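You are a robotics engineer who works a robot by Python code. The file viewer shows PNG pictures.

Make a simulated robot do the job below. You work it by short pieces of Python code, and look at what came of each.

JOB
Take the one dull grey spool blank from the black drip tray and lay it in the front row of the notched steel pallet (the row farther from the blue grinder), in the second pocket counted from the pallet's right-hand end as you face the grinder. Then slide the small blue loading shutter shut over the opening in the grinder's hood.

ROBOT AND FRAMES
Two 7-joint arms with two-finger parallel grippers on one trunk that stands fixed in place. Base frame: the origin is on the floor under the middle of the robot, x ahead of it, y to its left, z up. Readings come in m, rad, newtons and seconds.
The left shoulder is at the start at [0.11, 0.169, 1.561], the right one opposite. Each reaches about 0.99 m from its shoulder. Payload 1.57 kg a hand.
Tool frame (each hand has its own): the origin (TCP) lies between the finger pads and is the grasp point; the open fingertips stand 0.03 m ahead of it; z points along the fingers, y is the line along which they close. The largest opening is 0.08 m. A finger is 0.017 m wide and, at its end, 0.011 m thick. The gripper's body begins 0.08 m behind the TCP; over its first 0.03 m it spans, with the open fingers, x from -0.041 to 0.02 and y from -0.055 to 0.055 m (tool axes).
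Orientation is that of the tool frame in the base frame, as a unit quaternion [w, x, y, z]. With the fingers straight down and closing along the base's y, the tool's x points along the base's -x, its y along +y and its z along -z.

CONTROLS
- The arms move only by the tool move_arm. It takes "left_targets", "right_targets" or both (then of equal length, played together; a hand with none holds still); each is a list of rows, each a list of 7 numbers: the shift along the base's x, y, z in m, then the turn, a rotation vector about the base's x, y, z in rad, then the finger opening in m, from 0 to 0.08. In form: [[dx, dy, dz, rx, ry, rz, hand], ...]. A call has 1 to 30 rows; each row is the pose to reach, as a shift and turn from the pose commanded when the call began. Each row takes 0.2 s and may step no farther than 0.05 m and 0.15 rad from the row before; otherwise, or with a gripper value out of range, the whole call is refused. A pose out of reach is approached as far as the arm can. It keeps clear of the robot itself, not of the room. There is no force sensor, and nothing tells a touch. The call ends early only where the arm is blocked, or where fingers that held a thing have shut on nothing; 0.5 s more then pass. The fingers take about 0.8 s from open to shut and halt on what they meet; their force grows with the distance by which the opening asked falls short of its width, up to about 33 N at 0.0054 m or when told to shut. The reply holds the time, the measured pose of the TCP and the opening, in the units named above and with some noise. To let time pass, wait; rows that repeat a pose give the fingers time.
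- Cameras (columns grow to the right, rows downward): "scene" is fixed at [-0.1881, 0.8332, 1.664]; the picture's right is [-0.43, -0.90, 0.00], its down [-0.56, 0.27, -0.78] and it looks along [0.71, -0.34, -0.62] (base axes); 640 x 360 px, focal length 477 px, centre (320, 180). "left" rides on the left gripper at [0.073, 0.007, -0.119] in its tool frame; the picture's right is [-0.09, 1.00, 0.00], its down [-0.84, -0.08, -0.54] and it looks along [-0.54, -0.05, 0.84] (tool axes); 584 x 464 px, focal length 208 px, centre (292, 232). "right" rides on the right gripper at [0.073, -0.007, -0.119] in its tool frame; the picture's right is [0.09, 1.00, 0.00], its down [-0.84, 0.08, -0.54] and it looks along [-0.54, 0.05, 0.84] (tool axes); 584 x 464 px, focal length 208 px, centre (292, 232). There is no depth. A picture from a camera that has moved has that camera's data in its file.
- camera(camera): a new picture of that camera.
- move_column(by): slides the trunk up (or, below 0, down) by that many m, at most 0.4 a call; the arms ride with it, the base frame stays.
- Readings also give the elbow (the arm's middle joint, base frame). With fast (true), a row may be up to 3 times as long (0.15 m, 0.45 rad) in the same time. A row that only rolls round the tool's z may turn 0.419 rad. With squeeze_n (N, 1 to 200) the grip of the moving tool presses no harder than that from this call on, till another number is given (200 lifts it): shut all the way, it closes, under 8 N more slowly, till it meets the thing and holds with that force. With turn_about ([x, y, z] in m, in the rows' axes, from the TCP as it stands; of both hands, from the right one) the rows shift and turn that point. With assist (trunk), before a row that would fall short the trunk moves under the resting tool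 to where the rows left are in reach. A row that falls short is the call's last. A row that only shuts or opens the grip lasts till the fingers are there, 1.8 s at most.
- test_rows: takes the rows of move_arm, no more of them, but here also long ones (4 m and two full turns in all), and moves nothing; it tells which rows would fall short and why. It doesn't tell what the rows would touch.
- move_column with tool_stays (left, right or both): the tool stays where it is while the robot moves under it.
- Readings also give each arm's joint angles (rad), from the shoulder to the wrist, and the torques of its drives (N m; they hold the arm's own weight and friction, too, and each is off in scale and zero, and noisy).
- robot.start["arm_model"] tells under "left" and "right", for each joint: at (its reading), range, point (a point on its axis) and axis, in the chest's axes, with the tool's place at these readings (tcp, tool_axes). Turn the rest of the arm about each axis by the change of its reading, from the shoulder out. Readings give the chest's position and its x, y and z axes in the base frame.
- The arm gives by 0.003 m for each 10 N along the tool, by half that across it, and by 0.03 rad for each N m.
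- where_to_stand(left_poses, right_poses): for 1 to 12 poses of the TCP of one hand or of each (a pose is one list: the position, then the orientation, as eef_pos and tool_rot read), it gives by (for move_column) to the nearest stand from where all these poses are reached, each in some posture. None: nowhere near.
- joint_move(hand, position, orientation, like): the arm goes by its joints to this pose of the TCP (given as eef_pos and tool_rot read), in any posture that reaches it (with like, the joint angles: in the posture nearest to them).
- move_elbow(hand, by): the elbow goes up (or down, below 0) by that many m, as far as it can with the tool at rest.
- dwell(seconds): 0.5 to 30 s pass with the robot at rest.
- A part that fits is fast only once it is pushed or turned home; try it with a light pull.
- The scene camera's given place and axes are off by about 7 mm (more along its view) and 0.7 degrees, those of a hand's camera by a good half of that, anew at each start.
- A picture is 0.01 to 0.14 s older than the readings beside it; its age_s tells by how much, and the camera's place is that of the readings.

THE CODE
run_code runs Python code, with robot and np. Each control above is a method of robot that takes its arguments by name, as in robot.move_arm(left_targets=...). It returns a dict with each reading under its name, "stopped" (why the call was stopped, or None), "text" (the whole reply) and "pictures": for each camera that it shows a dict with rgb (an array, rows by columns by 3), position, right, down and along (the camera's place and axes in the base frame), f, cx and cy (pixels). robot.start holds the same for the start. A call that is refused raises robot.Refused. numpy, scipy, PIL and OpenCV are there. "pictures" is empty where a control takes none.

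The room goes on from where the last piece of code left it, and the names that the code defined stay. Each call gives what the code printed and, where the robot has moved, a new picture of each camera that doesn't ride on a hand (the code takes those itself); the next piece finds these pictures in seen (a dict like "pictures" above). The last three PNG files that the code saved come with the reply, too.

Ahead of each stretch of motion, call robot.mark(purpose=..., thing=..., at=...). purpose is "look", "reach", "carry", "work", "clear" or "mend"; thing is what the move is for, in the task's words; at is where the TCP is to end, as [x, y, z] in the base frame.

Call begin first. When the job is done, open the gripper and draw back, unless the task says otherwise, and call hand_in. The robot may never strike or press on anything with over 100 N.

Request:
begin()

```text
The code runs in /workdir/runs/start0.
clock: 0.0
left_eef_pos: [0.4224, 0.5759, 1.293]
left_tool_rot: [-0.004, 0.0, 1.0, -0.001]
left_width: 0.0797
left_joint angles: [-0.126, 0.653, 0.635, 0.103, -0.429, -0.689, -1.335]
left_joint torques: [0.06, 8.74, -5.0, 3.14, -0.09, 0.14, 0.02]
left_elbow: [0.3721, 0.3901, 1.5149]
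right_eef_pos: [0.6489, 0.0902, 1.2392]
right_tool_rot: [-0.001, 0.0, 1.0, 0.0]
right_width: 0.0801
right_joint angles: [0.038, 0.606, -0.321, 0.024, 0.154, -0.621, 0.635]
right_joint torques: [0.35, 13.64, 1.6, 3.67, 0.1, -0.04, -0.08]
right_elbow: [0.487, -0.0269, 1.4897]
trunk travel left (down, up): [-0.875, 0.015]
chest position: [0.0048, 0.0018, 1.4761]
chest axes: [[1.0, 0.0004, -0.0031], [-0.0004, 1.0, -0.0013], [0.0031, 0.0013, 1.0]]
at 0 s; pictures: scene
```

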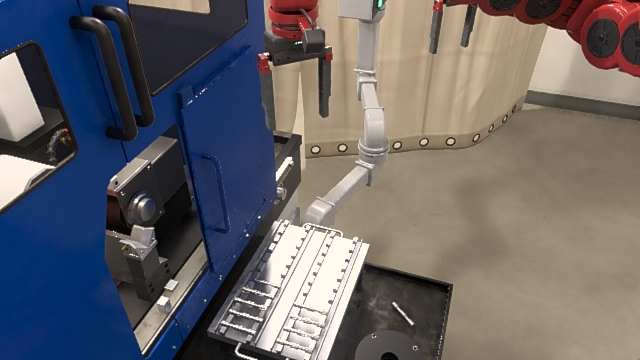

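```python
from PIL import Image
import numpy as np
print(robot.start.keys())
print(robot.start['text'])
P={}
for c in ['scene','left','right']:
    r=robot.camera(camera=c)
    p=r['pictures'][c]
    P[c]=p
    print(c,{k:v for k,v in p.items() if k!='rgb'})
    im=Image.fromarray(p['rgb'])
    im=im.resize((im.width*2,im.height*2),Image.LANCZOS)
    im.save(f'{c}0.png')
print(robot.start['arm_model'])
```

```text
dict_keys(['stopped', 'text', 'clock', 'left_eef_pos', 'left_tool_rot', 'left_width', 'left_joint angles', 'left_joint torques', 'left_elbow', 'right_eef_pos', 'right_tool_rot', 'right_width', 'right_joint angles', 'right_joint torques', 'right_elbow', 'trunk travel left (down, up)', 'chest position', 'chest axes', 'pictures', 'arm_model'])
clock: 0.0
left_eef_pos: [0.4224, 0.5759, 1.293]
left_tool_rot: [-0.004, 0.0, 1.0, -0.001]
left_width: 0.0797
left_joint angles: [-0.126, 0.653, 0.635, 0.103, -0.429, -0.689, -1.335]
left_joint torques: [0.06, 8.74, -5.0, 3.14, -0.09, 0.14, 0.02]
left_elbow: [0.3721, 0.3901, 1.5149]
right_eef_pos: [0.6489, 0.0902, 1.2392]
right_tool_rot: [-0.001, 0.0, 1.0, 0.0]
right_width: 0.0801
right_joint angles: [0.038, 0.606, -0.321, 0.024, 0.154, -0.621, 0.635]
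right_joint torques: [0.35, 13.64, 1.6, 3.67, 0.1, -0.04, -0.08]
right_elbow: [0.487, -0.0269, 1.4897]
trunk travel left (down, up): [-0.875, 0.015]
chest position: [0.0048, 0.0018, 1.4761]
chest axes: [[1.0, 0.0004, -0.0031], [-0.0004, 1.0, -0.0013], [0.0031, 0.0013, 1.0]]
scene {'position': array([-0.1881,  0.8332,  1.664 ]), 'right': array([-0.4338, -0.901 ,  0.    ]), 'down': array([-0.5583,  0.2688, -0.7849]), 'along': array([ 0.7072, -0.3405, -0.6196]), 'f': 477.2, 'cx': 320.0, 'cy': 180.0, 'age_s': 0.053}
left {'position': array([0.349 , 0.5832, 1.4116]), 'right': array([ 0.0915,  0.9958, -0.003 ]), 'down': array([ 0.8422, -0.0757,  0.5339]), 'along': array([ 0.5314, -0.0514, -0.8456]), 'f': 207.9, 'cx': 292.0, 'cy': 232.0, 'age_s': 0.033}
right {'position': array([0.5769, 0.0845, 1.3581]), 'right': array([-9.200e-02,  9.957e-01, -1.000e-04]), 'down': array([0.8374, 0.0774, 0.5411]), 'along': array([ 0.5388,  0.0497, -0.8409]), 'f': 207.9, 'cx': 292.0, 'cy': 232.0, 'age_s': 0.021}
{'left': {'at': [-0.12566, 0.65293, 0.63565, 0.10332, -0.42865, -0.68923, -1.3357], 'range': [[-2.46091, 2.46091], [-0.41888, 0.64577], [-0.62832, 0.62832], [-0.29671, 0.64577], [-2.86234, 2.86234], [-0.68068, 0.68068], [-3.00197, 3.00197]], 'point': [[0.1051, 0.1673, 0.0861], [0.1954, 0.1561, -0.0594], [0.295, 0.1779, -0.0198], [0.3699, 0.3861, 0.0387], [0.3817, 0.4353, 0.0661], [0.4144, 0.5725, 0.0365], [0.4143, 0.5725, -0.0235]], 'axis': [[-0.0031, -0.0013, 1.0], [-0.3762, -2.9763, -0.0051], [-0.7566, 0.0925, 1.8491], [3.3574, -1.6162, 1.4546], [-0.2055, -0.8552, -0.4758], [2.9178, -0.6976, -0.0063], [0.0023, 0.0005, 1.0]], 'slides': [False, False, False, False, False, False, False], 'tcp': [0.414, 0.5724, -0.1785], 'tool_axes': [[-1.0, -0.0004, 0.0023], [-0.0004, 1.0, -0.0005], [-0.0023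, -0.0005, -1.0]]}, 'right': {'at': [0.0377, 0.60563, -0.32149, 0.02513, 0.15324, -0.62134, 0.63582], 'range': [[-2.46091, 2.46091], [-0.41888, 0.64577], [-0.62832, 0.62832], [-0.29671, 0.64577], [-2.86234, 2.86234], [-0.68068, 0.68068], [-3.00197, 3.00197]], 'point': [[0.1051, -0.1714, 0.0857], [0.1922, -0.1745, -0.0667], [0.3016, -0.1605, -0.039], [0.4829, -0.0293, 0.015], [0.5272, 0.0033, 0.032], [0.6403, 0.0867, -0.0169], [0.6406, 0.0869, -0.0769]], 'axis': [[0.0031, 0.0013, -1.0], [-0.1133, -2.9979, -0.0043], [0.4928, -0.0158, -1.9383], [2.2022, -3.2873, 0.5867], [0.7689, 0.5676, 0.2943], [1.7811, -2.414, 0.0024], [0.0049, 0.0026, -1.0]], 'slides': [False, False, False, False, False, False, False], 'tcp': [0.6413, 0.0873, -0.2319], 'tool_axes': [[-1.0, 0.0001, -0.0049], [0.0001, 1.0, 0.0026], [0.0049, 0.0026, -1.0]]}}
at 0 s; pictures: scene0.png, left0.png, right0.png
```

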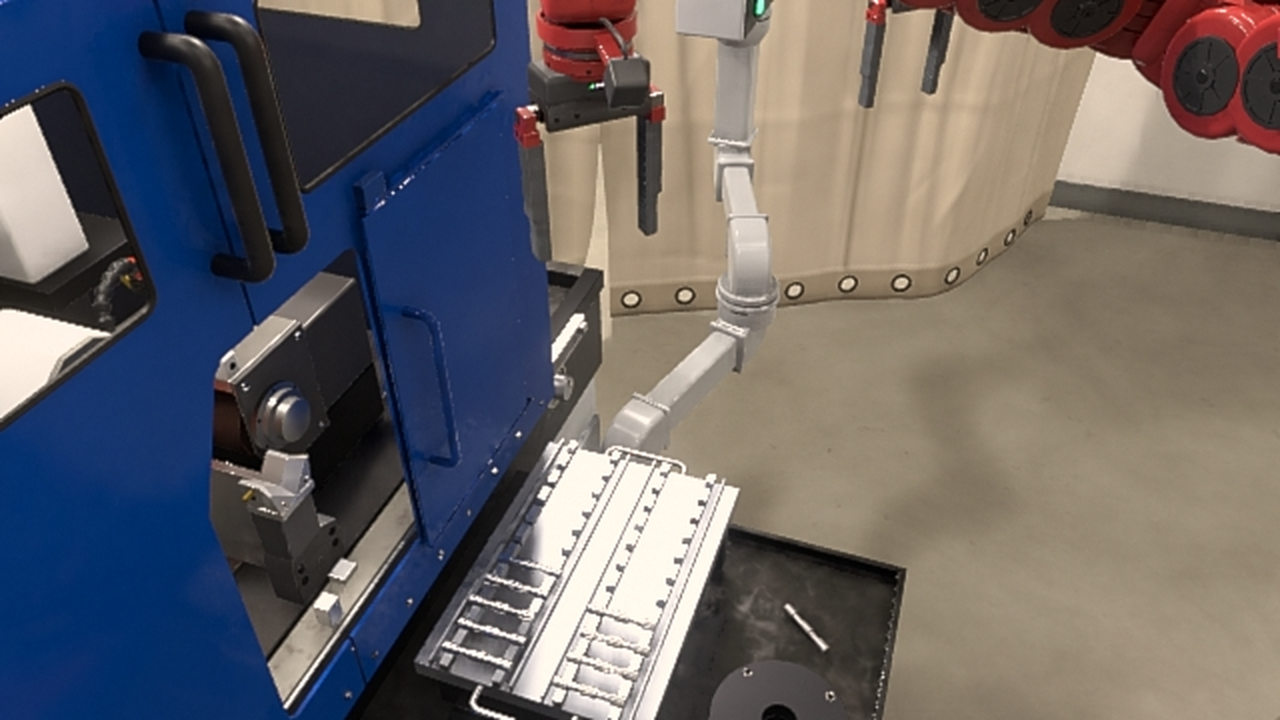

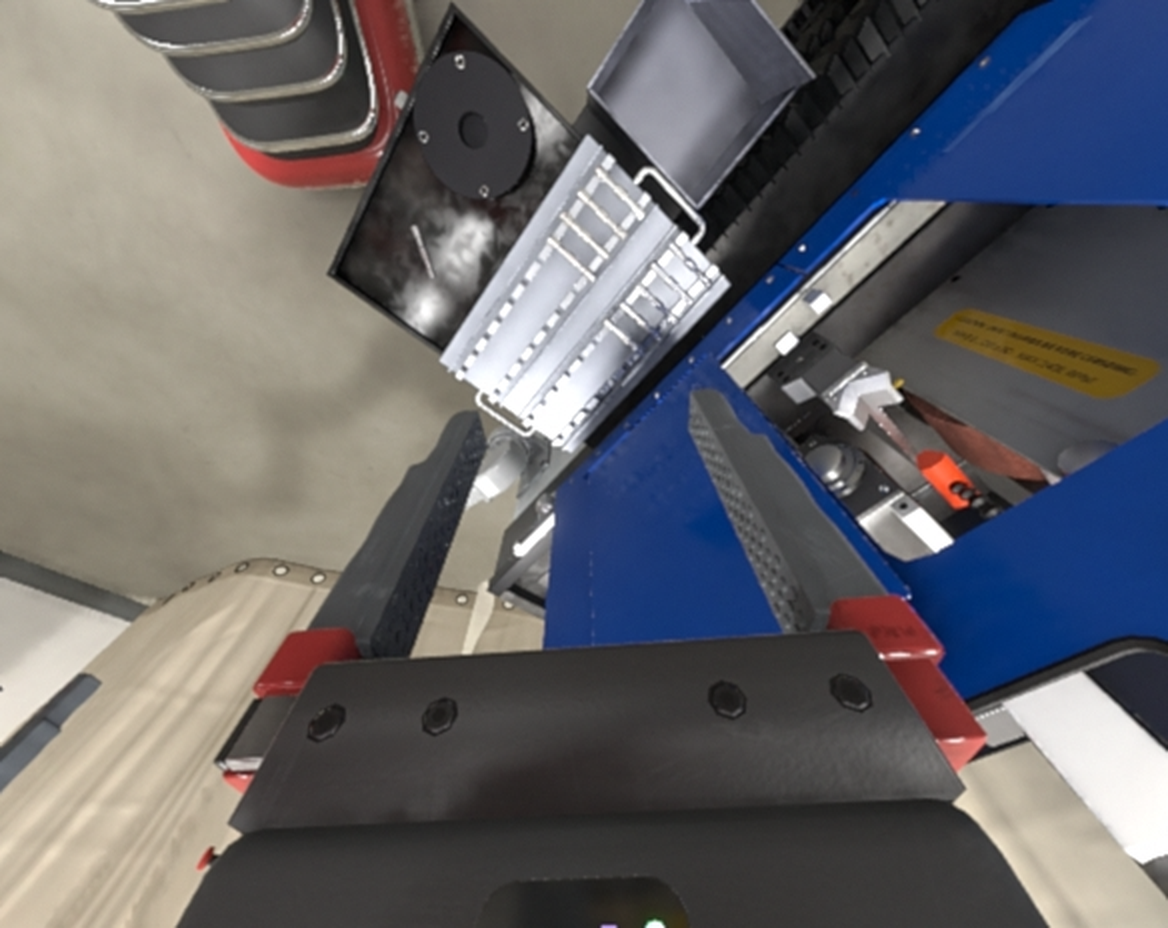

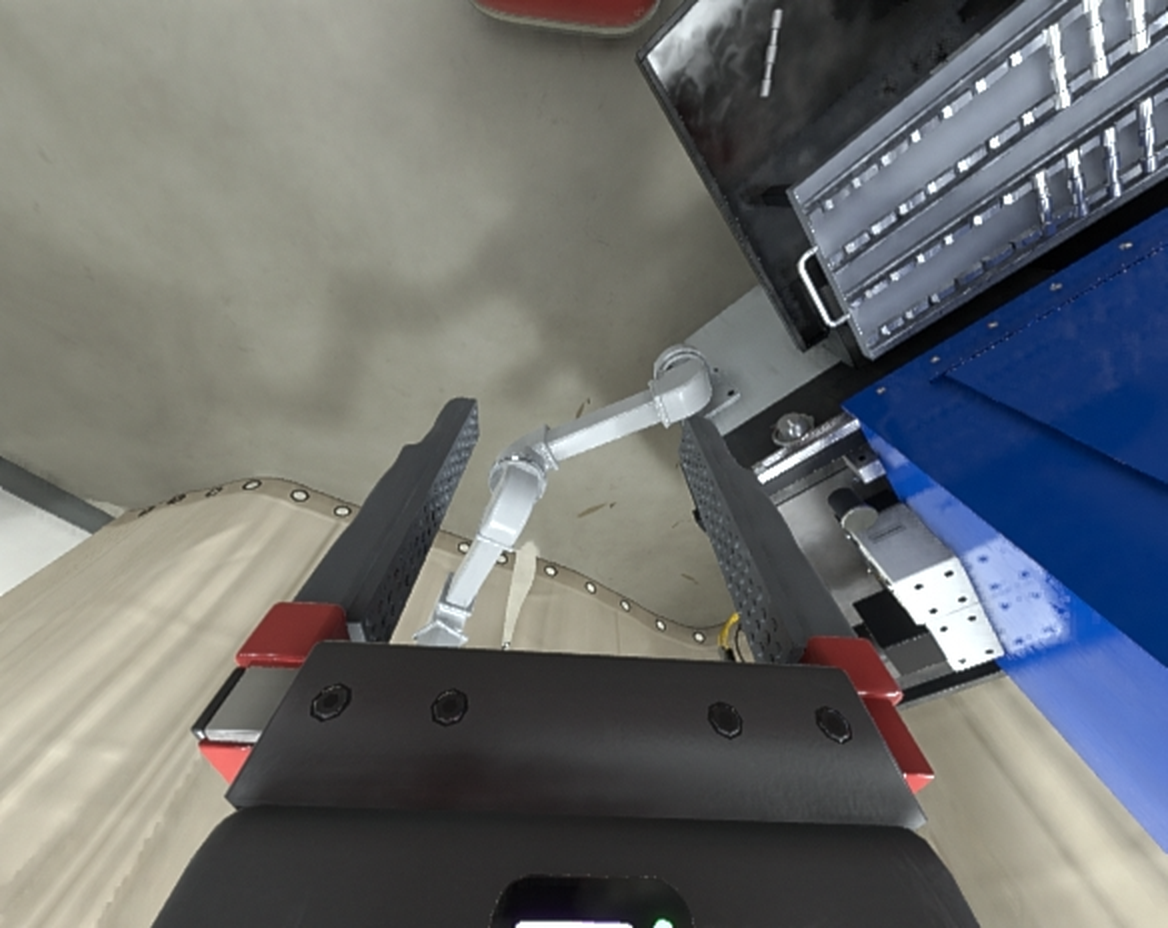

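```python
from PIL import ImageDraw
from scipy.spatial.transform import Rotation as Rot
def shot(c,n=6):
    ps=[robot.camera(camera=c)['pictures'][c] for i in range(n)]
    p=dict(ps[0])
    p['rgb']=np.mean([q['rgb'].astype(float) for q in ps],0).round().astype(np.uint8)
    for k in ['position','right','down','along']:
        p[k]=np.mean([q[k] for q in ps],0)
    return p
def crop(p,x0,y0,x1,y1,s,name,pts=None,grid=10,gamma=1.0):
    a=p['rgb']
    if gamma!=1.0: a=(255*(a/255.)**gamma).astype(np.uint8)
    im=Image.fromarray(a).crop((x0,y0,x1,y1)).resize(((x1-x0)*s,(y1-y0)*s),Image.BICUBIC)
    d=ImageDraw.Draw(im)
    # continuous coords: pixel i spans [i,i+1]
    for x in range((x0+grid-1)//grid*grid,x1,grid):
        d.line([((x-x0)*s,0),((x-x0)*s,6)],fill=(255,255,0)); 
        if x%(2*grid)==0: d.text(((x-x0)*s+2,6),str(x),fill=(255,255,0))
    for y in range((y0+grid-1)//grid*grid,y1,grid):
        d.line([(0,(y-y0)*s),(6,(y-y0)*s)],fill=(255,255,0)); 
        if y%(2*grid)==0: d.text((8,(y-y0)*s-4),str(y),fill=(255,255,0))
    if pts is not None:
        for u,v in pts:
            X,Y=(u-x0)*s,(v-y0)*s
            d.ellipse([X-2,Y-2,X+2,Y+2],outline=(255,0,0))
    im.save(name)
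def ray(p,u,v):
    d=p['along']+p['right']*(u-p['cx'])/p['f']+p['down']*(v-p['cy'])/p['f']
    return np.array(p['position']),d/np.linalg.norm(d)
def proj(p,X):
    d=np.array(X)-p['position']
    z=d@p['along']
    return np.array([p['cx']+p['f']*(d@p['right'])/z,p['cy']+p['f']*(d@p['down'])/z]).T
def tri(obs):
    A=np.zeros((3,3));b=np.zeros(3)
    for p,u,v in obs:
        o,d=ray(p,u,v);M=np.eye(3)-np.outer(d,d);A+=M;b+=M@o
    X=np.linalg.solve(A,b)
    return X,[np.round(proj(p,X)-[u,v],1) for p,u,v in obs]
def onz(p,u,v,z):
    o,d=ray(p,u,v);return o+d*(z-o[2])/d[2]
np.set_printoptions(precision=4,suppress=True)
S0=shot('scene');L0=shot('left');R0=shot('right')
crop(S0,195,200,465,360,5,'a.png')
crop(L0,160,50,380,240,6,'b.png')
crop(R0,310,0,584,200,5,'c.png')
```

```text
at 0 s; pictures: a.png, b.png, c.png
```

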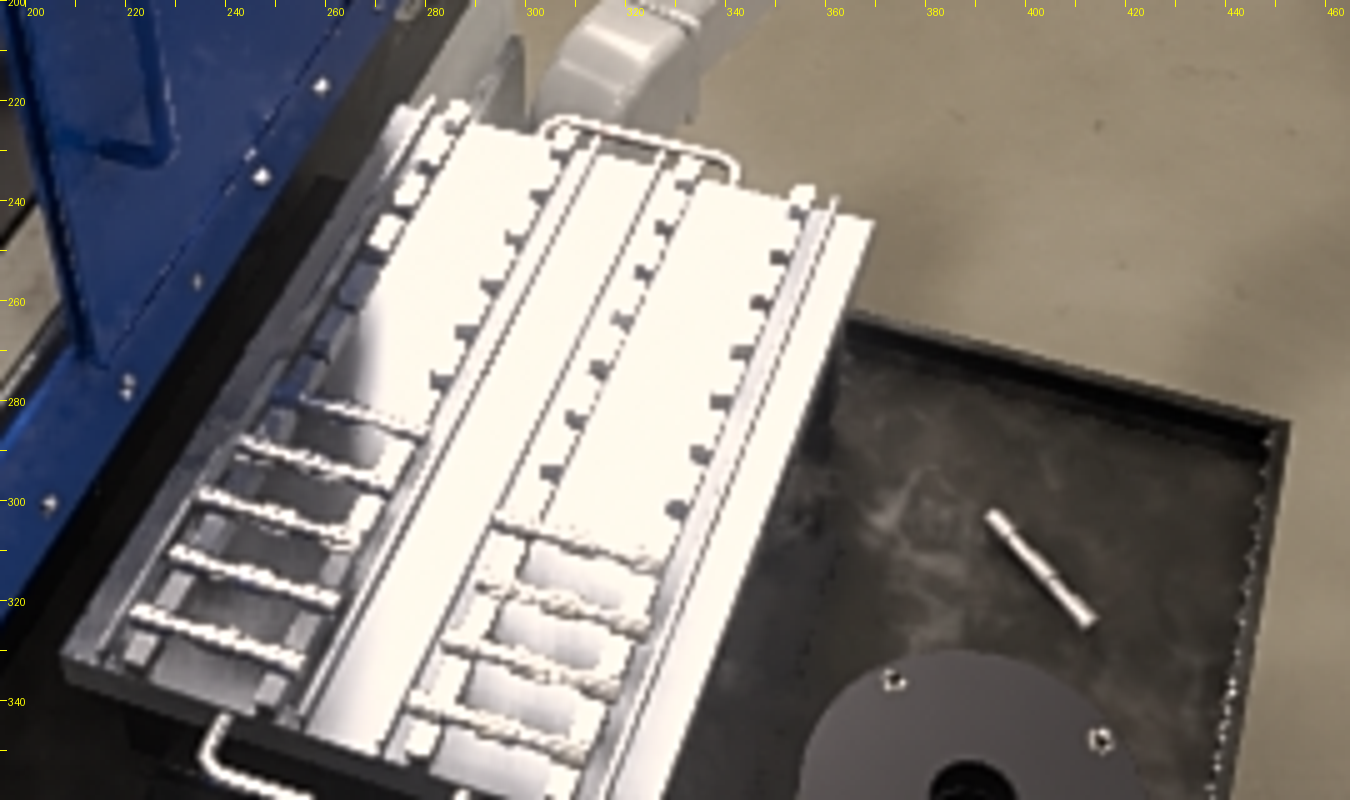

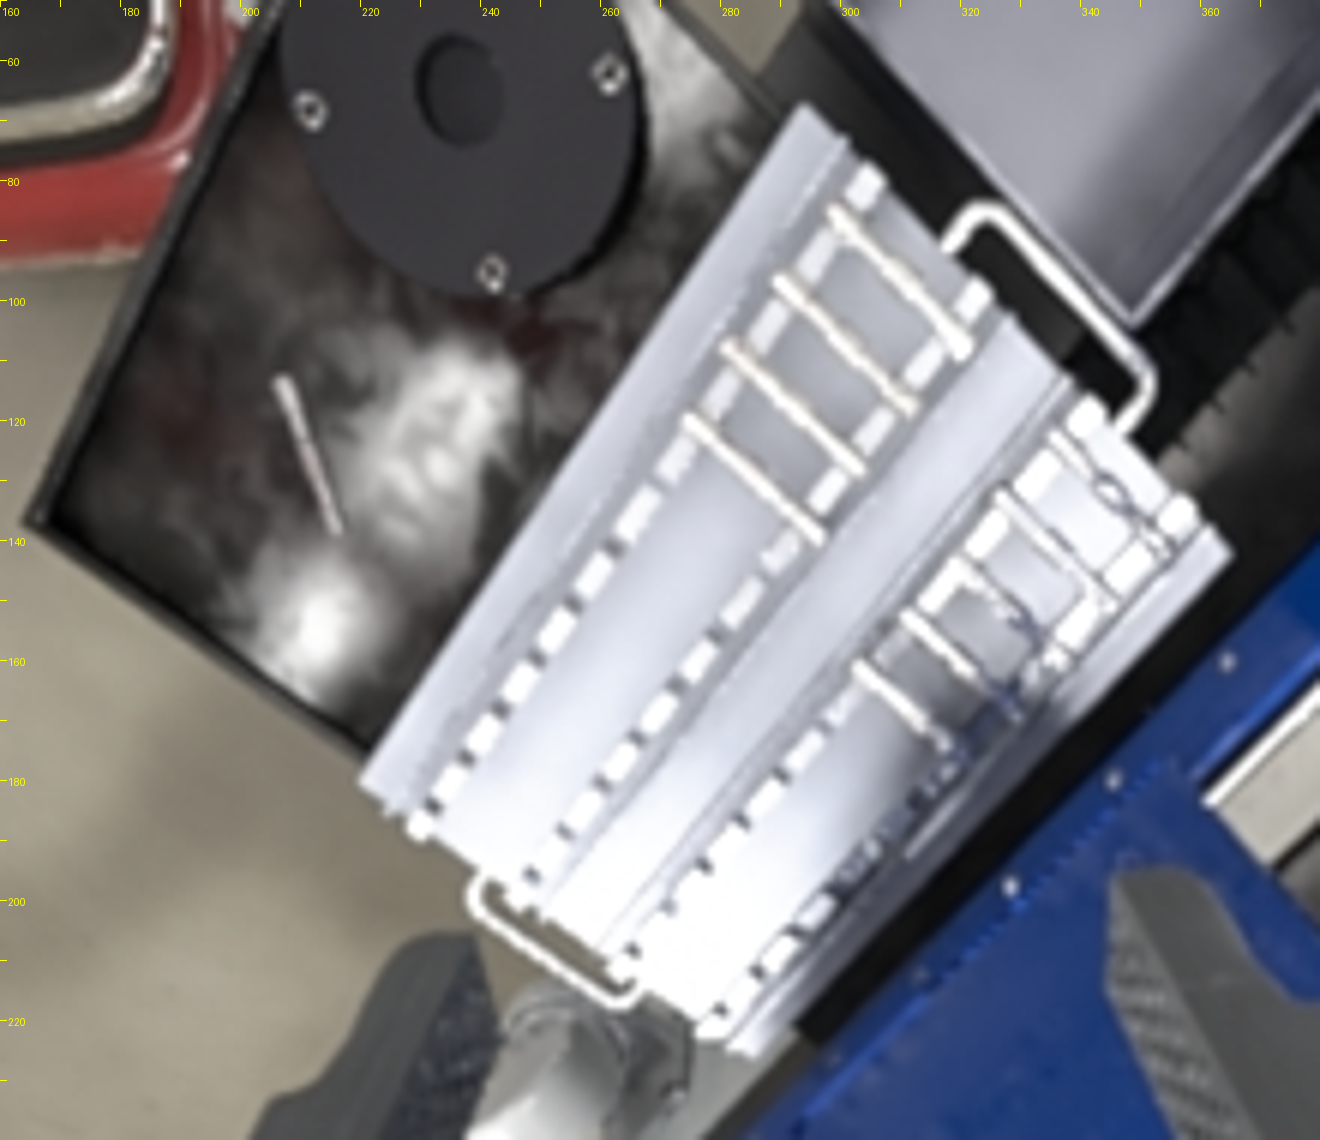

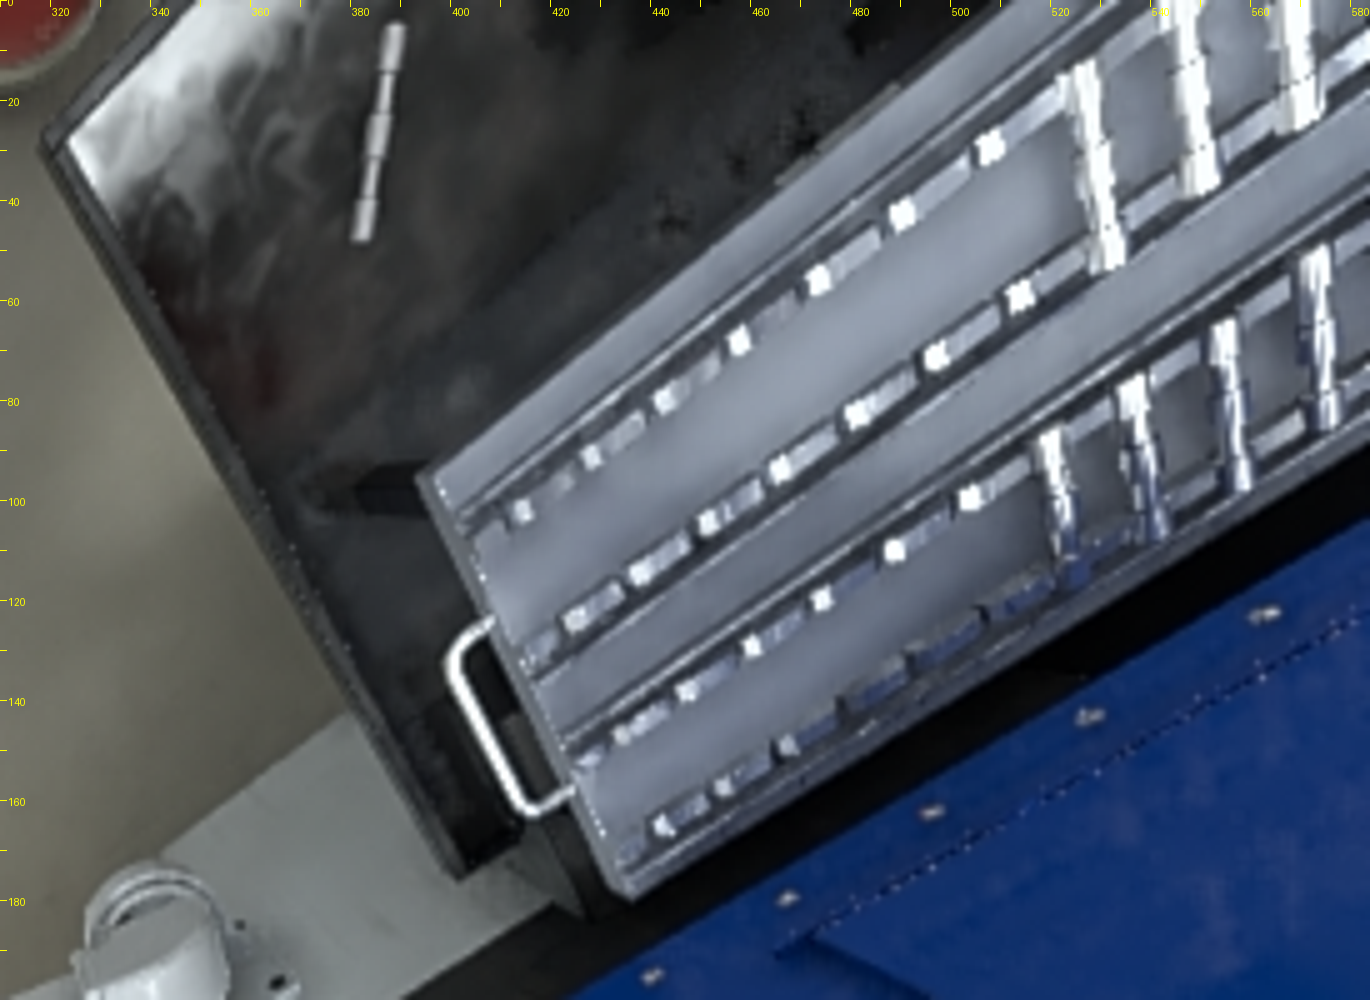

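```python
s_=lambda X,Y:(S0,195+X/5,200+Y/5)
l_=lambda X,Y:(L0,160+X/6,50+Y/6)
r_=lambda X,Y:(R0,310+X/5,Y/5)
F={'spA':[s_(991,513),l_(338,532),r_(362,240)],
'spB':[s_(1092,625),l_(283,378),r_(394,24)],
'palFR':[s_(874,222),l_(359,781),r_(425,474)],
'palBR':[s_(398,106),l_(752,1058),r_(634,899)],
'palBL':[s_(62,655),l_(1234,552)],
'tray':[s_(1290,422),l_(22,522),r_(38,140)],
'f1':[s_(798,212),l_(433,808),r_(522,511)],
'f2':[s_(779,258),l_(466,765),r_(592,457)],
'f3':[s_(760,304),l_(501,714),r_(665,400)],
'f7':[s_(676,510),l_(653,484),r_(988,148)],
'r1':[s_(685,185),l_(532,877),r_(574,618)],
'r2':[s_(664,229),l_(565,830),r_(640,573)],
'r3':[s_(644,273),l_(601,786),r_(708,521)],
'r7':[s_(551,472),l_(760,580),r_(1019,297)],
'bolt1':[s_(894,680),l_(492,273)],
'bolt2':[s_(1101,740),l_(311,110)],
'sc1':[s_(50,503),l_(1227,661)],
'sc2':[s_(128,387),l_(1113,780)],
'sc3':[s_(197,282),l_(1010,886)],
'sc4':[s_(261,177),l_(920,975),r_(1264,614)],
'sc5':[s_(321,86),r_(1089,716)],
}
for k,o in F.items():
    print(k,*tri(o))
crop(S0,90,20,300,360,4,'a.png',gamma=0.7)
crop(L0,260,80,584,380,4,'b.png',gamma=0.7)
crop(R0,400,80,584,400,4,'c.png',gamma=0.7)
```

```text
spA [0.4396 0.3127 0.6268] [array([ 1.1, -0.4]), array([1.5, 1. ]), array([-0.1, -1.6])]
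spB [0.36   0.3033 0.6245] [array([ 1. , -0.3]), array([1.3, 0.8]), array([-0. , -1.4])]
palFR [0.5458 0.3319 0.7551] [array([ 1. , -0.1]), array([1. , 0.6]), array([ 0.1, -0.6])]
palBR [0.736  0.5255 0.7583] [array([ 0.7, -0.6]), array([1.2, 0.6]), array([-0.6, -1.2])]
palBL [0.4707 0.7872 0.7587] [array([0.8, 0.2]), array([0.5, 0.3])]
tray [0.4176 0.1345 0.631 ] [array([ 1. , -0.3]), array([1.7, 1.1]), array([-0.2, -1.9])]
f1 [0.5565 0.3743 0.7736] [array([ 0.4, -0.6]), array([0.9, 0.1]), array([-0.4, -0.8])]
f2 [0.5338 0.3978 0.7735] [array([ 0.4, -1.1]), array([ 1.1, -0.4]), array([-0.7, -0.4])]
f3 [0.51   0.4213 0.7736] [array([ 0.5, -0.9]), array([ 1. , -0.3]), array([-0.6, -0.4])]
f7 [0.4156 0.5143 0.7721] [array([ 1. , -0.4]), array([1.4, 0.9]), array([-0.1, -1.5])]
r1 [0.5986 0.4185 0.7745] [array([ 0.4, -0.6]), array([ 0.8, -0.1]), array([-0.4, -0.4])]
r2 [0.5756 0.4419 0.7737] [array([ 0.5, -0.6]), array([1. , 0.3]), array([-0.4, -1. ])]
r3 [0.5527 0.4647 0.7736] [array([ 0.4, -0.6]), array([0.8, 0.1]), array([-0.4, -0.6])]
r7 [0.4601 0.5581 0.7728] [array([ 0.4, -0.5]), array([0.9, 0.3]), array([-0.4, -0.9])]
bolt1 [0.325  0.4468 0.7177] [array([ 1.6, -0.4]), array([1.4, 0.4])]
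bolt2 [0.2587 0.3809 0.7193] [array([ 1.4, -0.5]), array([1.4, 0.3])]
sc1 [0.5095 0.7733 0.8105] [array([1.2, 0.4]), array([0.8, 0.5])]
sc2 [0.5637 0.7237 0.8044] [array([0.9, 0.3]), array([0.6, 0.4])]
sc3 [0.6187 0.6738 0.7977] [array([0.8, 0.3]), array([0.6, 0.4])]
sc4 [0.5875 0.6291 0.8956] [array([ 6.3, -5.1]), array([ 4.3, -9.5]), array([-3.9, 11. ])]
sc5 [0.6177 0.5969 0.8889] [array([3.1, 2.9]), array([2.5, 4.1])]
at 0 s; pictures: a.png, b.png, c.png
```

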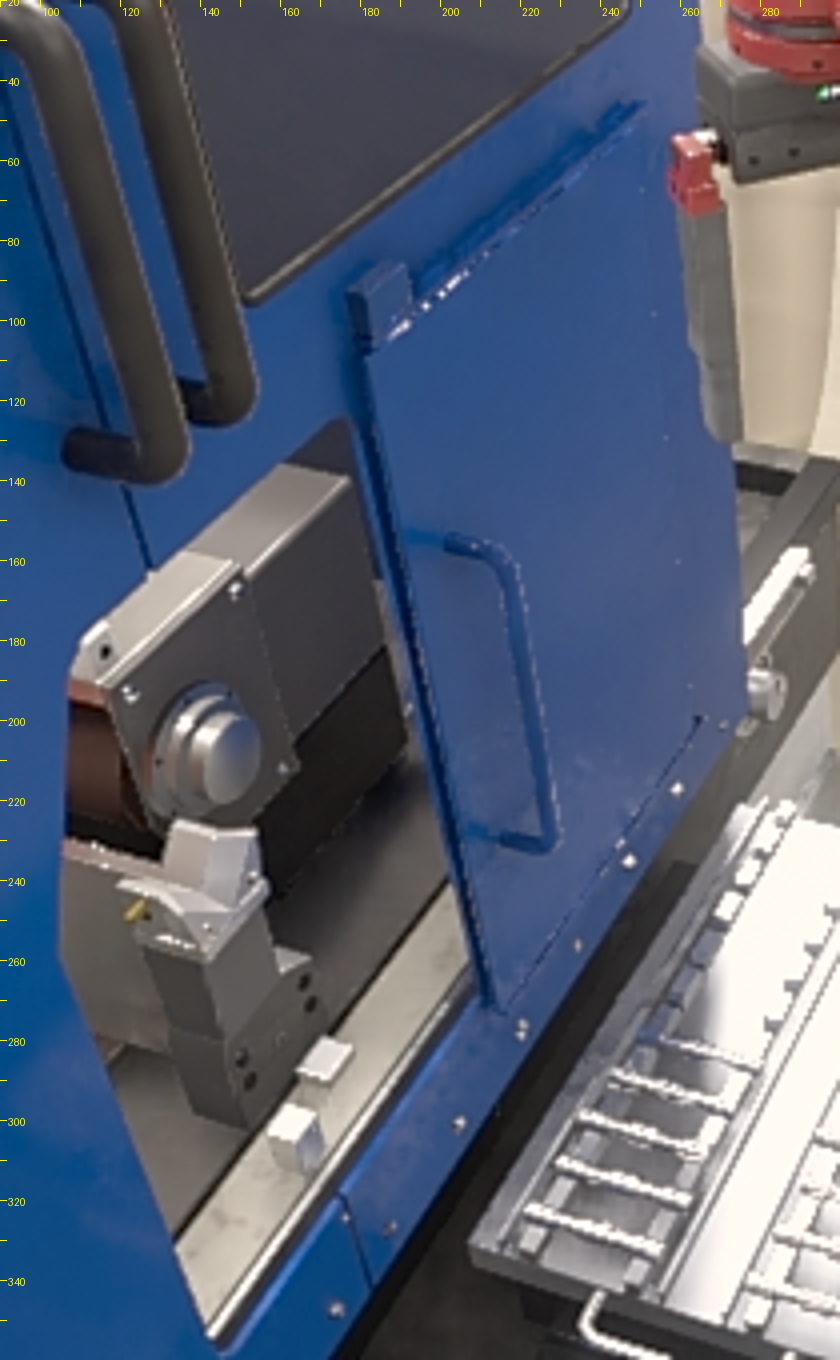

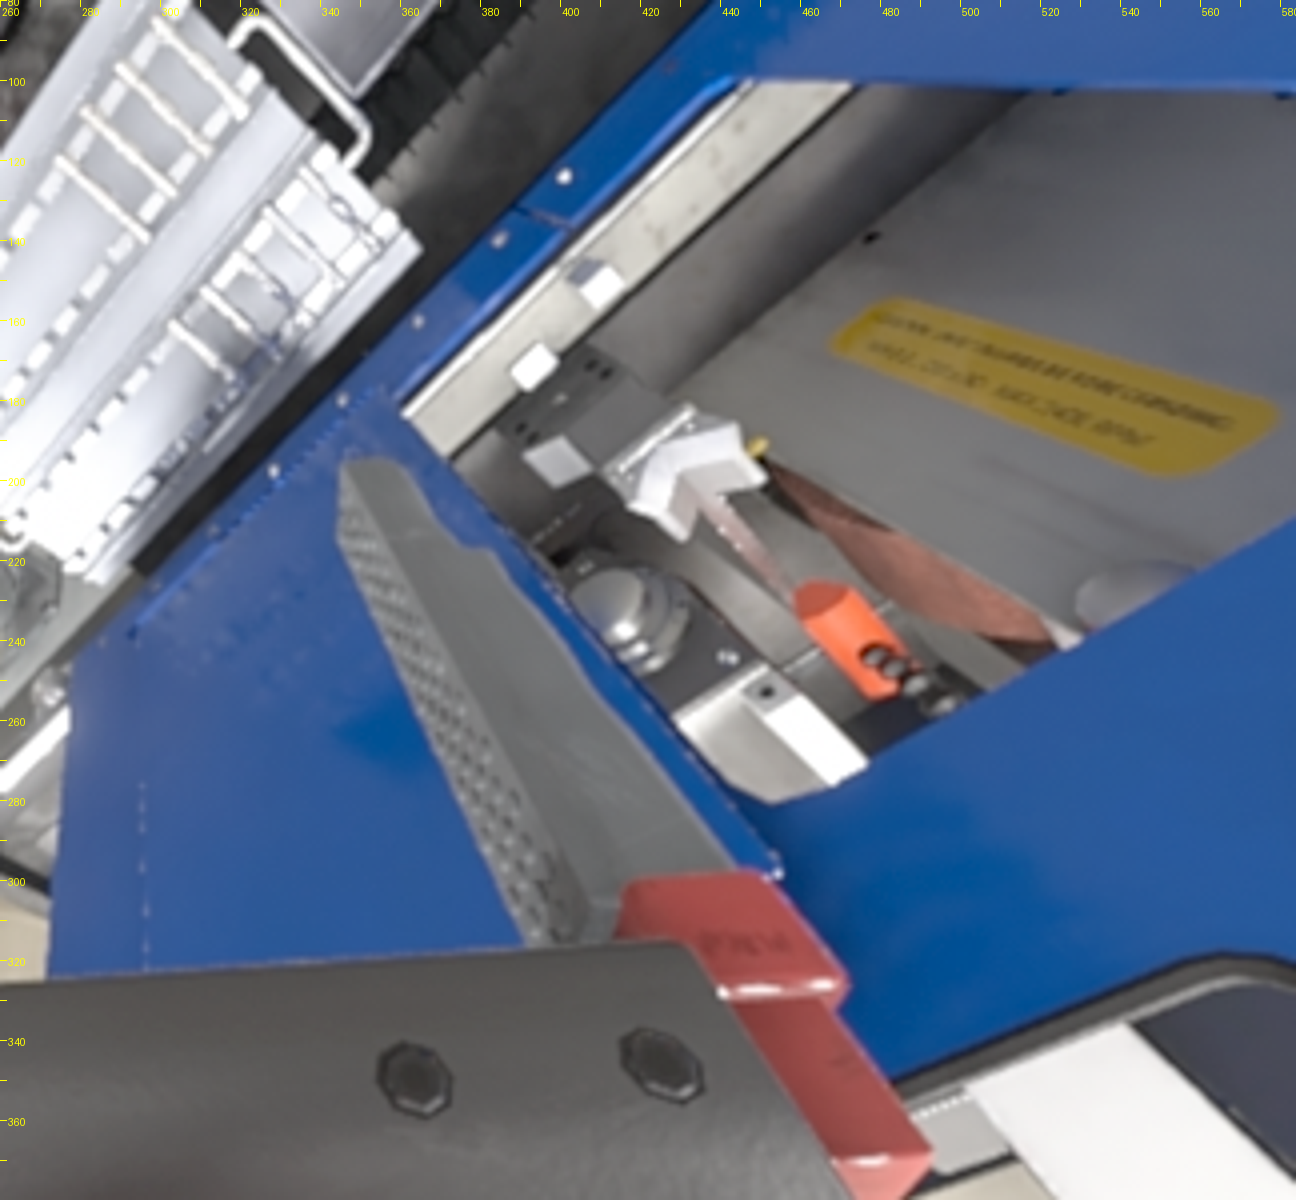

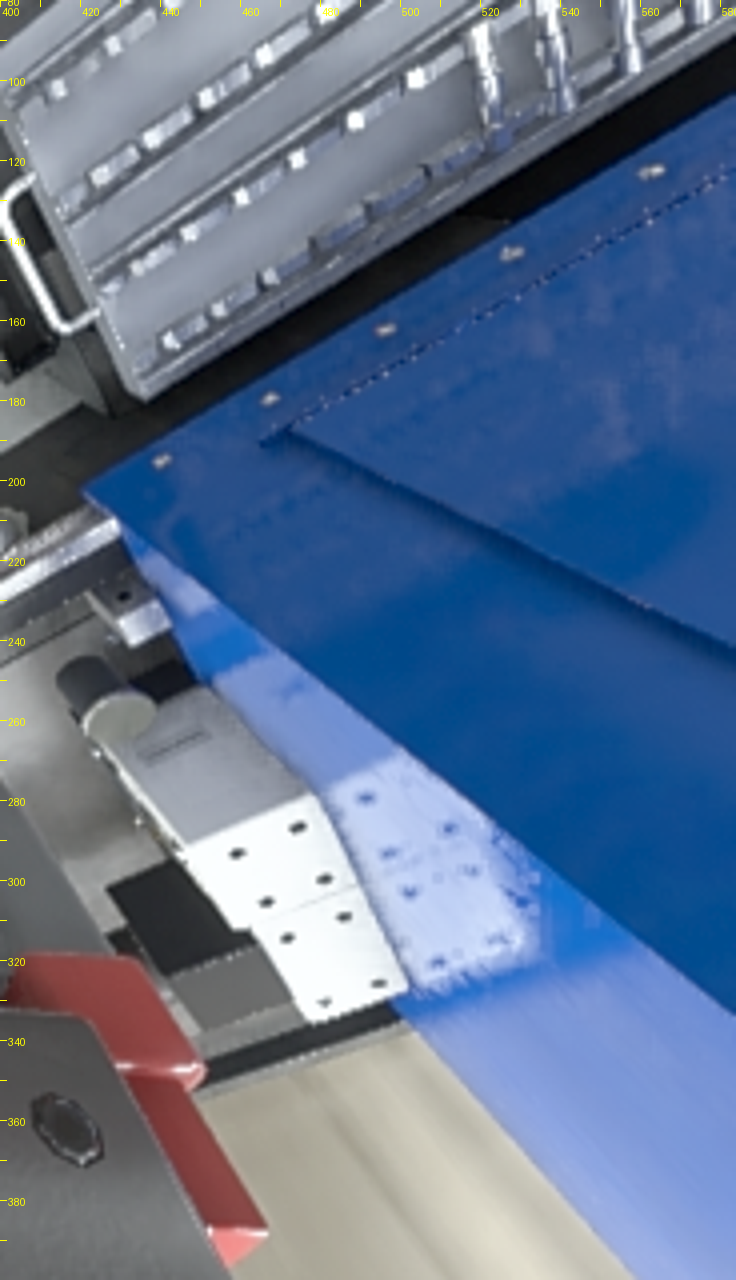

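```python
Ss=[(173.8,347),(187.5,326.5),(205,300.6),(220.5,277.5),(234.4,256.4),(247.2,235.4),(259.2,217.2),(270.7,201)]
Ls=[(427,96),(401,124),(384.7,139.8),(364.5,160),(345.5,179.8),(328.5,197.5),(313.5,213)]
Rs=[(562.8,122.8),(527.8,143.2),(496.4,162.4),(467.4,179.6),(440.5,195.2)]
th=np.radians(45.4)
n_=np.array([np.cos(th),np.sin(th),0]);a_=np.array([np.sin(th),-np.cos(th),0])
M=lambda X:np.array([X@a_,X@n_,X[2]])
for i in range(6):
    X,e=tri([(S0,*Ss[i]),(L0,*Ls[i+1])]);print('SL',i,X,M(X),e)
for i in range(5):
    X,e=tri([(S0,*Ss[i+3]),(R0,*Rs[i])]);print('SR',i+3,X,M(X),e)
for k,o in F.items(): print(k,M(tri(o)[0]))
print('pend elbow',tri([(S0,374,146),(R0,259,237)]))
print('pend base',tri([(S0,319,210),(R0,341,193)]))
print('pend top',tri([(S0,366,76),(R0,222,312)]))
def quat(R):
    q=Rot.from_matrix(R).as_quat();return [q[3],q[0],q[1],q[2]]
def Rq(q): return Rot.from_quat([q[1],q[2],q[3],q[0]]).as_matrix()
Rdown=np.array([[-1,0,0],[0,1,0],[0,0,-1.]])
Rz=lambda a:Rot.from_euler('z',a,degrees=True).as_matrix()
pk=[0.40,0.308,0.645]+quat(Rz(7)@Rdown)
pl=[0.555,0.42,0.795]+quat(Rz(45.4)@Rdown)
print(robot.where_to_stand(left_poses=[pk]))
print(robot.where_to_stand(left_poses=[pk,pl]))
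print(robot.where_to_stand(right_poses=[pk,pl]))
crop(S0,290,0,500,230,5,'a.png')
```

```text
SL 0 [0.4267 0.8595 0.8081] [-0.2996  0.9116  0.8081] [array([1.3, 0.5]), array([0.9, 0.6])]
SL 1 [0.4614 0.8231 0.8089] [-0.2494  0.91    0.8089] [array([1.4, 0.5]), array([1. , 0.7])]
SL 2 [0.509  0.7733 0.8109] [-0.1806  0.9079  0.8109] [array([1.2, 0.4]), array([0.8, 0.6])]
SL 3 [0.5632 0.7238 0.8045] [-0.1072  0.9108  0.8045] [array([1. , 0.3]), array([0.6, 0.4])]
SL 4 [0.6176 0.674  0.799 ] [-0.0336  0.9136  0.799 ] [array([0.8, 0.3]), array([0.5, 0.4])]
SL 5 [0.6636 0.6245 0.8078] [0.034  0.9106 0.8078] [array([0.9, 0.3]), array([0.6, 0.4])]
SR 3 [0.566  0.7259 0.8047] [-0.1066  0.9143  0.8047] [array([-0.3, -0.3]), array([-0.2, -0.3])]
SR 4 [0.6161 0.6766 0.8034] [-0.0364  0.9143  0.8034] [array([-0.2, -0.2]), array([-0.1, -0.3])]
SR 5 [0.6675 0.6258 0.8061] [0.0358 0.9143 0.8061] [array([-0.1, -0.1]), array([-0. , -0.1])]
SR 6 [0.7178 0.5754 0.8065] [0.1071 0.9137 0.8065] [array([-0.1, -0.1]), array([-0. , -0.1])]
SR 7 [0.7677 0.5243 0.8057] [0.1785 0.9123 0.8057] [array([-0.2, -0.3]), array([-0.2, -0.3])]
spA [0.0935 0.5313 0.6268]
spB [0.0434 0.4687 0.6245]
palFR [0.1556 0.6195 0.7551]
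palBR [0.1551 0.8909 0.7583]
palBL [-0.2176  0.891   0.7587]
tray [0.2029 0.389  0.631 ]
f1 [0.1335 0.6573 0.7736]
f2 [0.1008 0.658  0.7735]
f3 [0.0673 0.6581 0.7736]
f7 [-0.0652  0.658   0.7721]
r1 [0.1324 0.7183 0.7745]
r2 [0.0996 0.7188 0.7737]
r3 [0.0672 0.7189 0.7736]
r7 [-0.0642  0.7204  0.7728]
bolt1 [-0.0824  0.5463  0.7177]
bolt2 [-0.0832  0.4528  0.7193]
sc1 [-0.1803  0.9084  0.8105]
sc2 [-0.1068  0.9111  0.8044]
sc3 [-0.0326  0.9141  0.7977]
sc4 [-0.0234  0.8604  0.8956]
sc5 [0.0207 0.8587 0.8889]
pend elbow (array([ 1.0776, -0.0067,  0.6391]), [array([0.6, 0.4]), array([0.3, 0.5])])
pend base (array([0.8802, 0.3124, 0.5895]), [array([2.7, 1.9]), array([1.4, 2.5])])
pend top (array([ 1.4303, -0.1626,  0.7471]), [array([-0.6, -1. ]), array([-0.2, -1.1])])
{'stopped': None, 'text': 'by: -0.2', 'by': -0.2, 'pictures': {}}
{'stopped': None, 'text': 'by: -0.2', 'by': -0.2, 'pictures': {}}
{'stopped': None, 'text': 'by: None', 'by': None, 'pictures': {}}
at 0 s; pictures: scene, a.png
```

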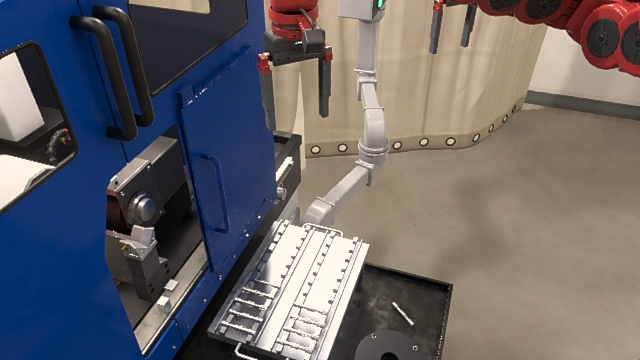

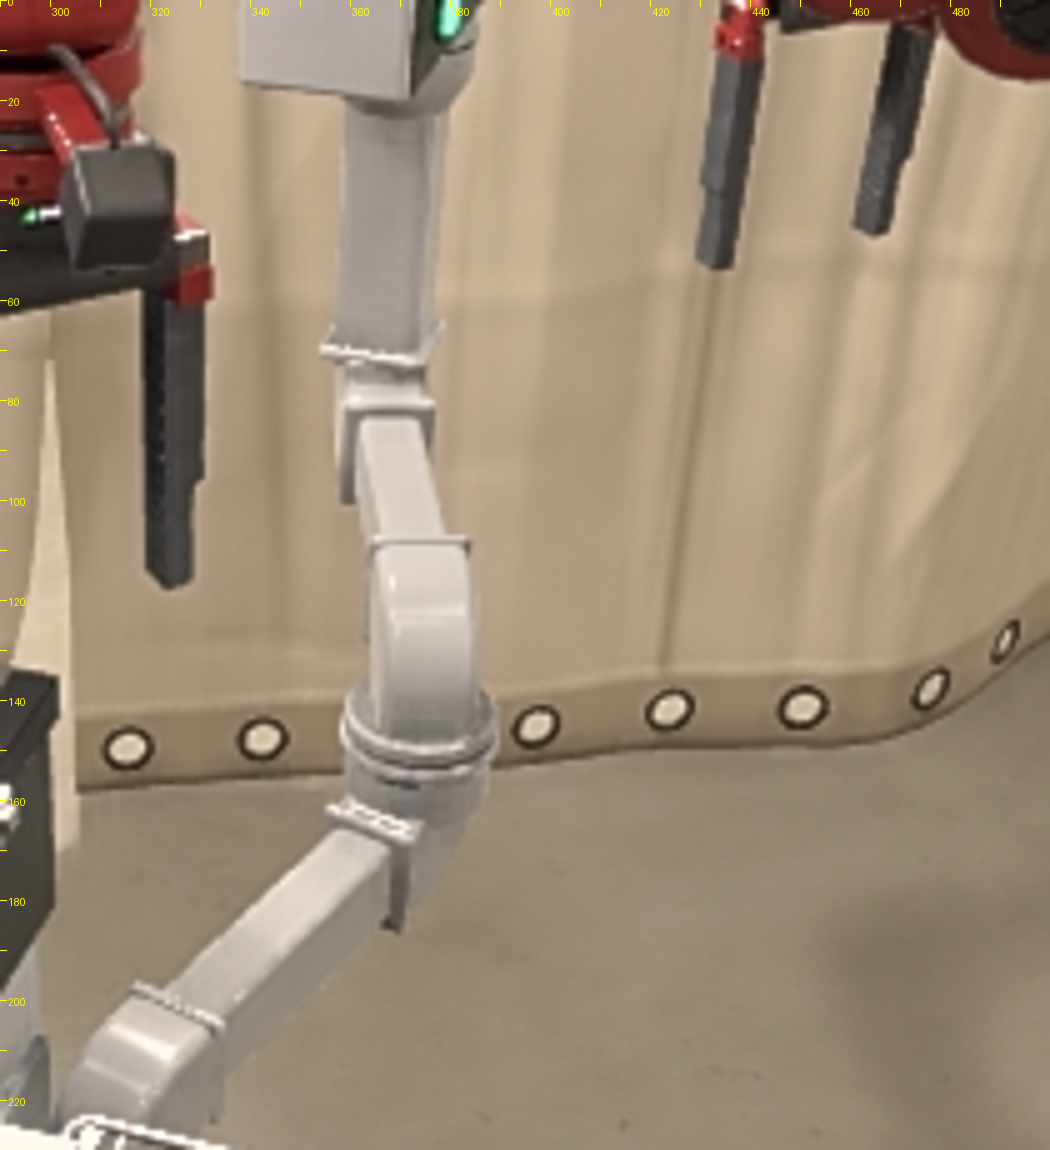

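```python
def onn(p,u,v,n):
    o,d=ray(p,u,v);return o+d*(n-o@n_)/(d@n_)
def ona(p,u,v,a):
    o,d=ray(p,u,v);return o+d*(a-o@a_)/(d@a_)
W=lambda a,n,z:a*a_+n*n_+np.array([0,0,z])
s4=lambda X,Y:(S0,90+X/4,20+Y/4)
l4=lambda X,Y:(L0,260+X/4,80+Y/4)
r4=lambda X,Y:(R0,400+X/4,80+Y/4)
for k,o,n in [('open BL',s4(220,1352),.915),('open L top',s4(58,955),.915),('open TL',s4(70,672),.915),('open TR',s4(342,417),.915),
 ('sh TL',s4(370,352),.903),('sh BL',s4(494,1008),.903),('sh TR',s4(637,115),.903),('sh BR',s4(698,718),.903),
 ('h top foot',s4(447,543),.903),('h bot foot',s4(502,838),.903),('blk',s4(362,300),.903),('blk',s4(405,262),.903),
 ('door h foot',s4(72,447),.915),('door h2 foot',s4(150,395),.915),
 ('open BL L',l4(735,78),.915),('open TR L',l4(770,803),.915),('shBR L',l4(133,632),.903),('shBR R',r4(288,428),.903),('shR R',r4(736,648),.903),('sh TL L',l4(778,873),.903),('sh L L',l4(402,412),.908)]:
    print(k,M(onn(*o,n)))
print(M(tri([s4(220,1352),l4(735,78)])[0]),M(tri([s4(342,417),l4(770,803)])[0]),M(tri([s4(370,352),l4(778,873)])[0]))
for a in [-0.11,-0.1,-0.09]:
    print(a,M(ona(*s4(508,585),a)),M(ona(*s4(547,825),a)))
crop(S0,180,140,250,250,10,'a.png',gamma=0.7)
```

```text
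open BL [-0.3695  0.915   0.8772]
open L top [-0.3692  0.915   1.1396]
open TL [-0.3215  0.915   1.2367]
open TR [-0.1452  0.915   1.2393]
sh TL [-0.1337  0.903   1.2665]
sh BL [-0.1417  0.903   0.8656]
sh TR [0.1221 0.903  1.2672]
sh BR [0.1263 0.903  0.8551]
h top foot [-0.1058  0.903   1.1505]
h bot foot [-0.1062  0.903   0.9609]
blk [-0.1321  0.903   1.2898]
blk [-0.0983  0.903   1.2905]
door h foot [-0.2891  0.915   1.3111]
door h2 foot [-0.2475  0.915   1.3081]
open BL L [-0.3728  0.915   0.8697]
open TR L [-0.1422  0.915   1.2379]
shBR L [0.1312 0.903  0.8467]
shBR R [0.125  0.903  0.8542]
shR R [0.1247 0.903  1.0938]
sh TL L [-0.1333  0.903   1.2637]
sh L L [-0.1334  0.908   0.8932]
[-0.37    0.9128  0.878 ] [-0.142   0.9174  1.2366] [-0.1331  0.9031  1.2649]
-0.11 [-0.11    0.871   1.1369] [-0.11    0.8716  0.9835]
-0.1 [-0.1     0.8777  1.1282] [-0.1     0.8783  0.9723]
-0.09 [-0.09    0.8845  1.1195] [-0.09    0.8851  0.9611]
at 0 s; pictures: a.png
```

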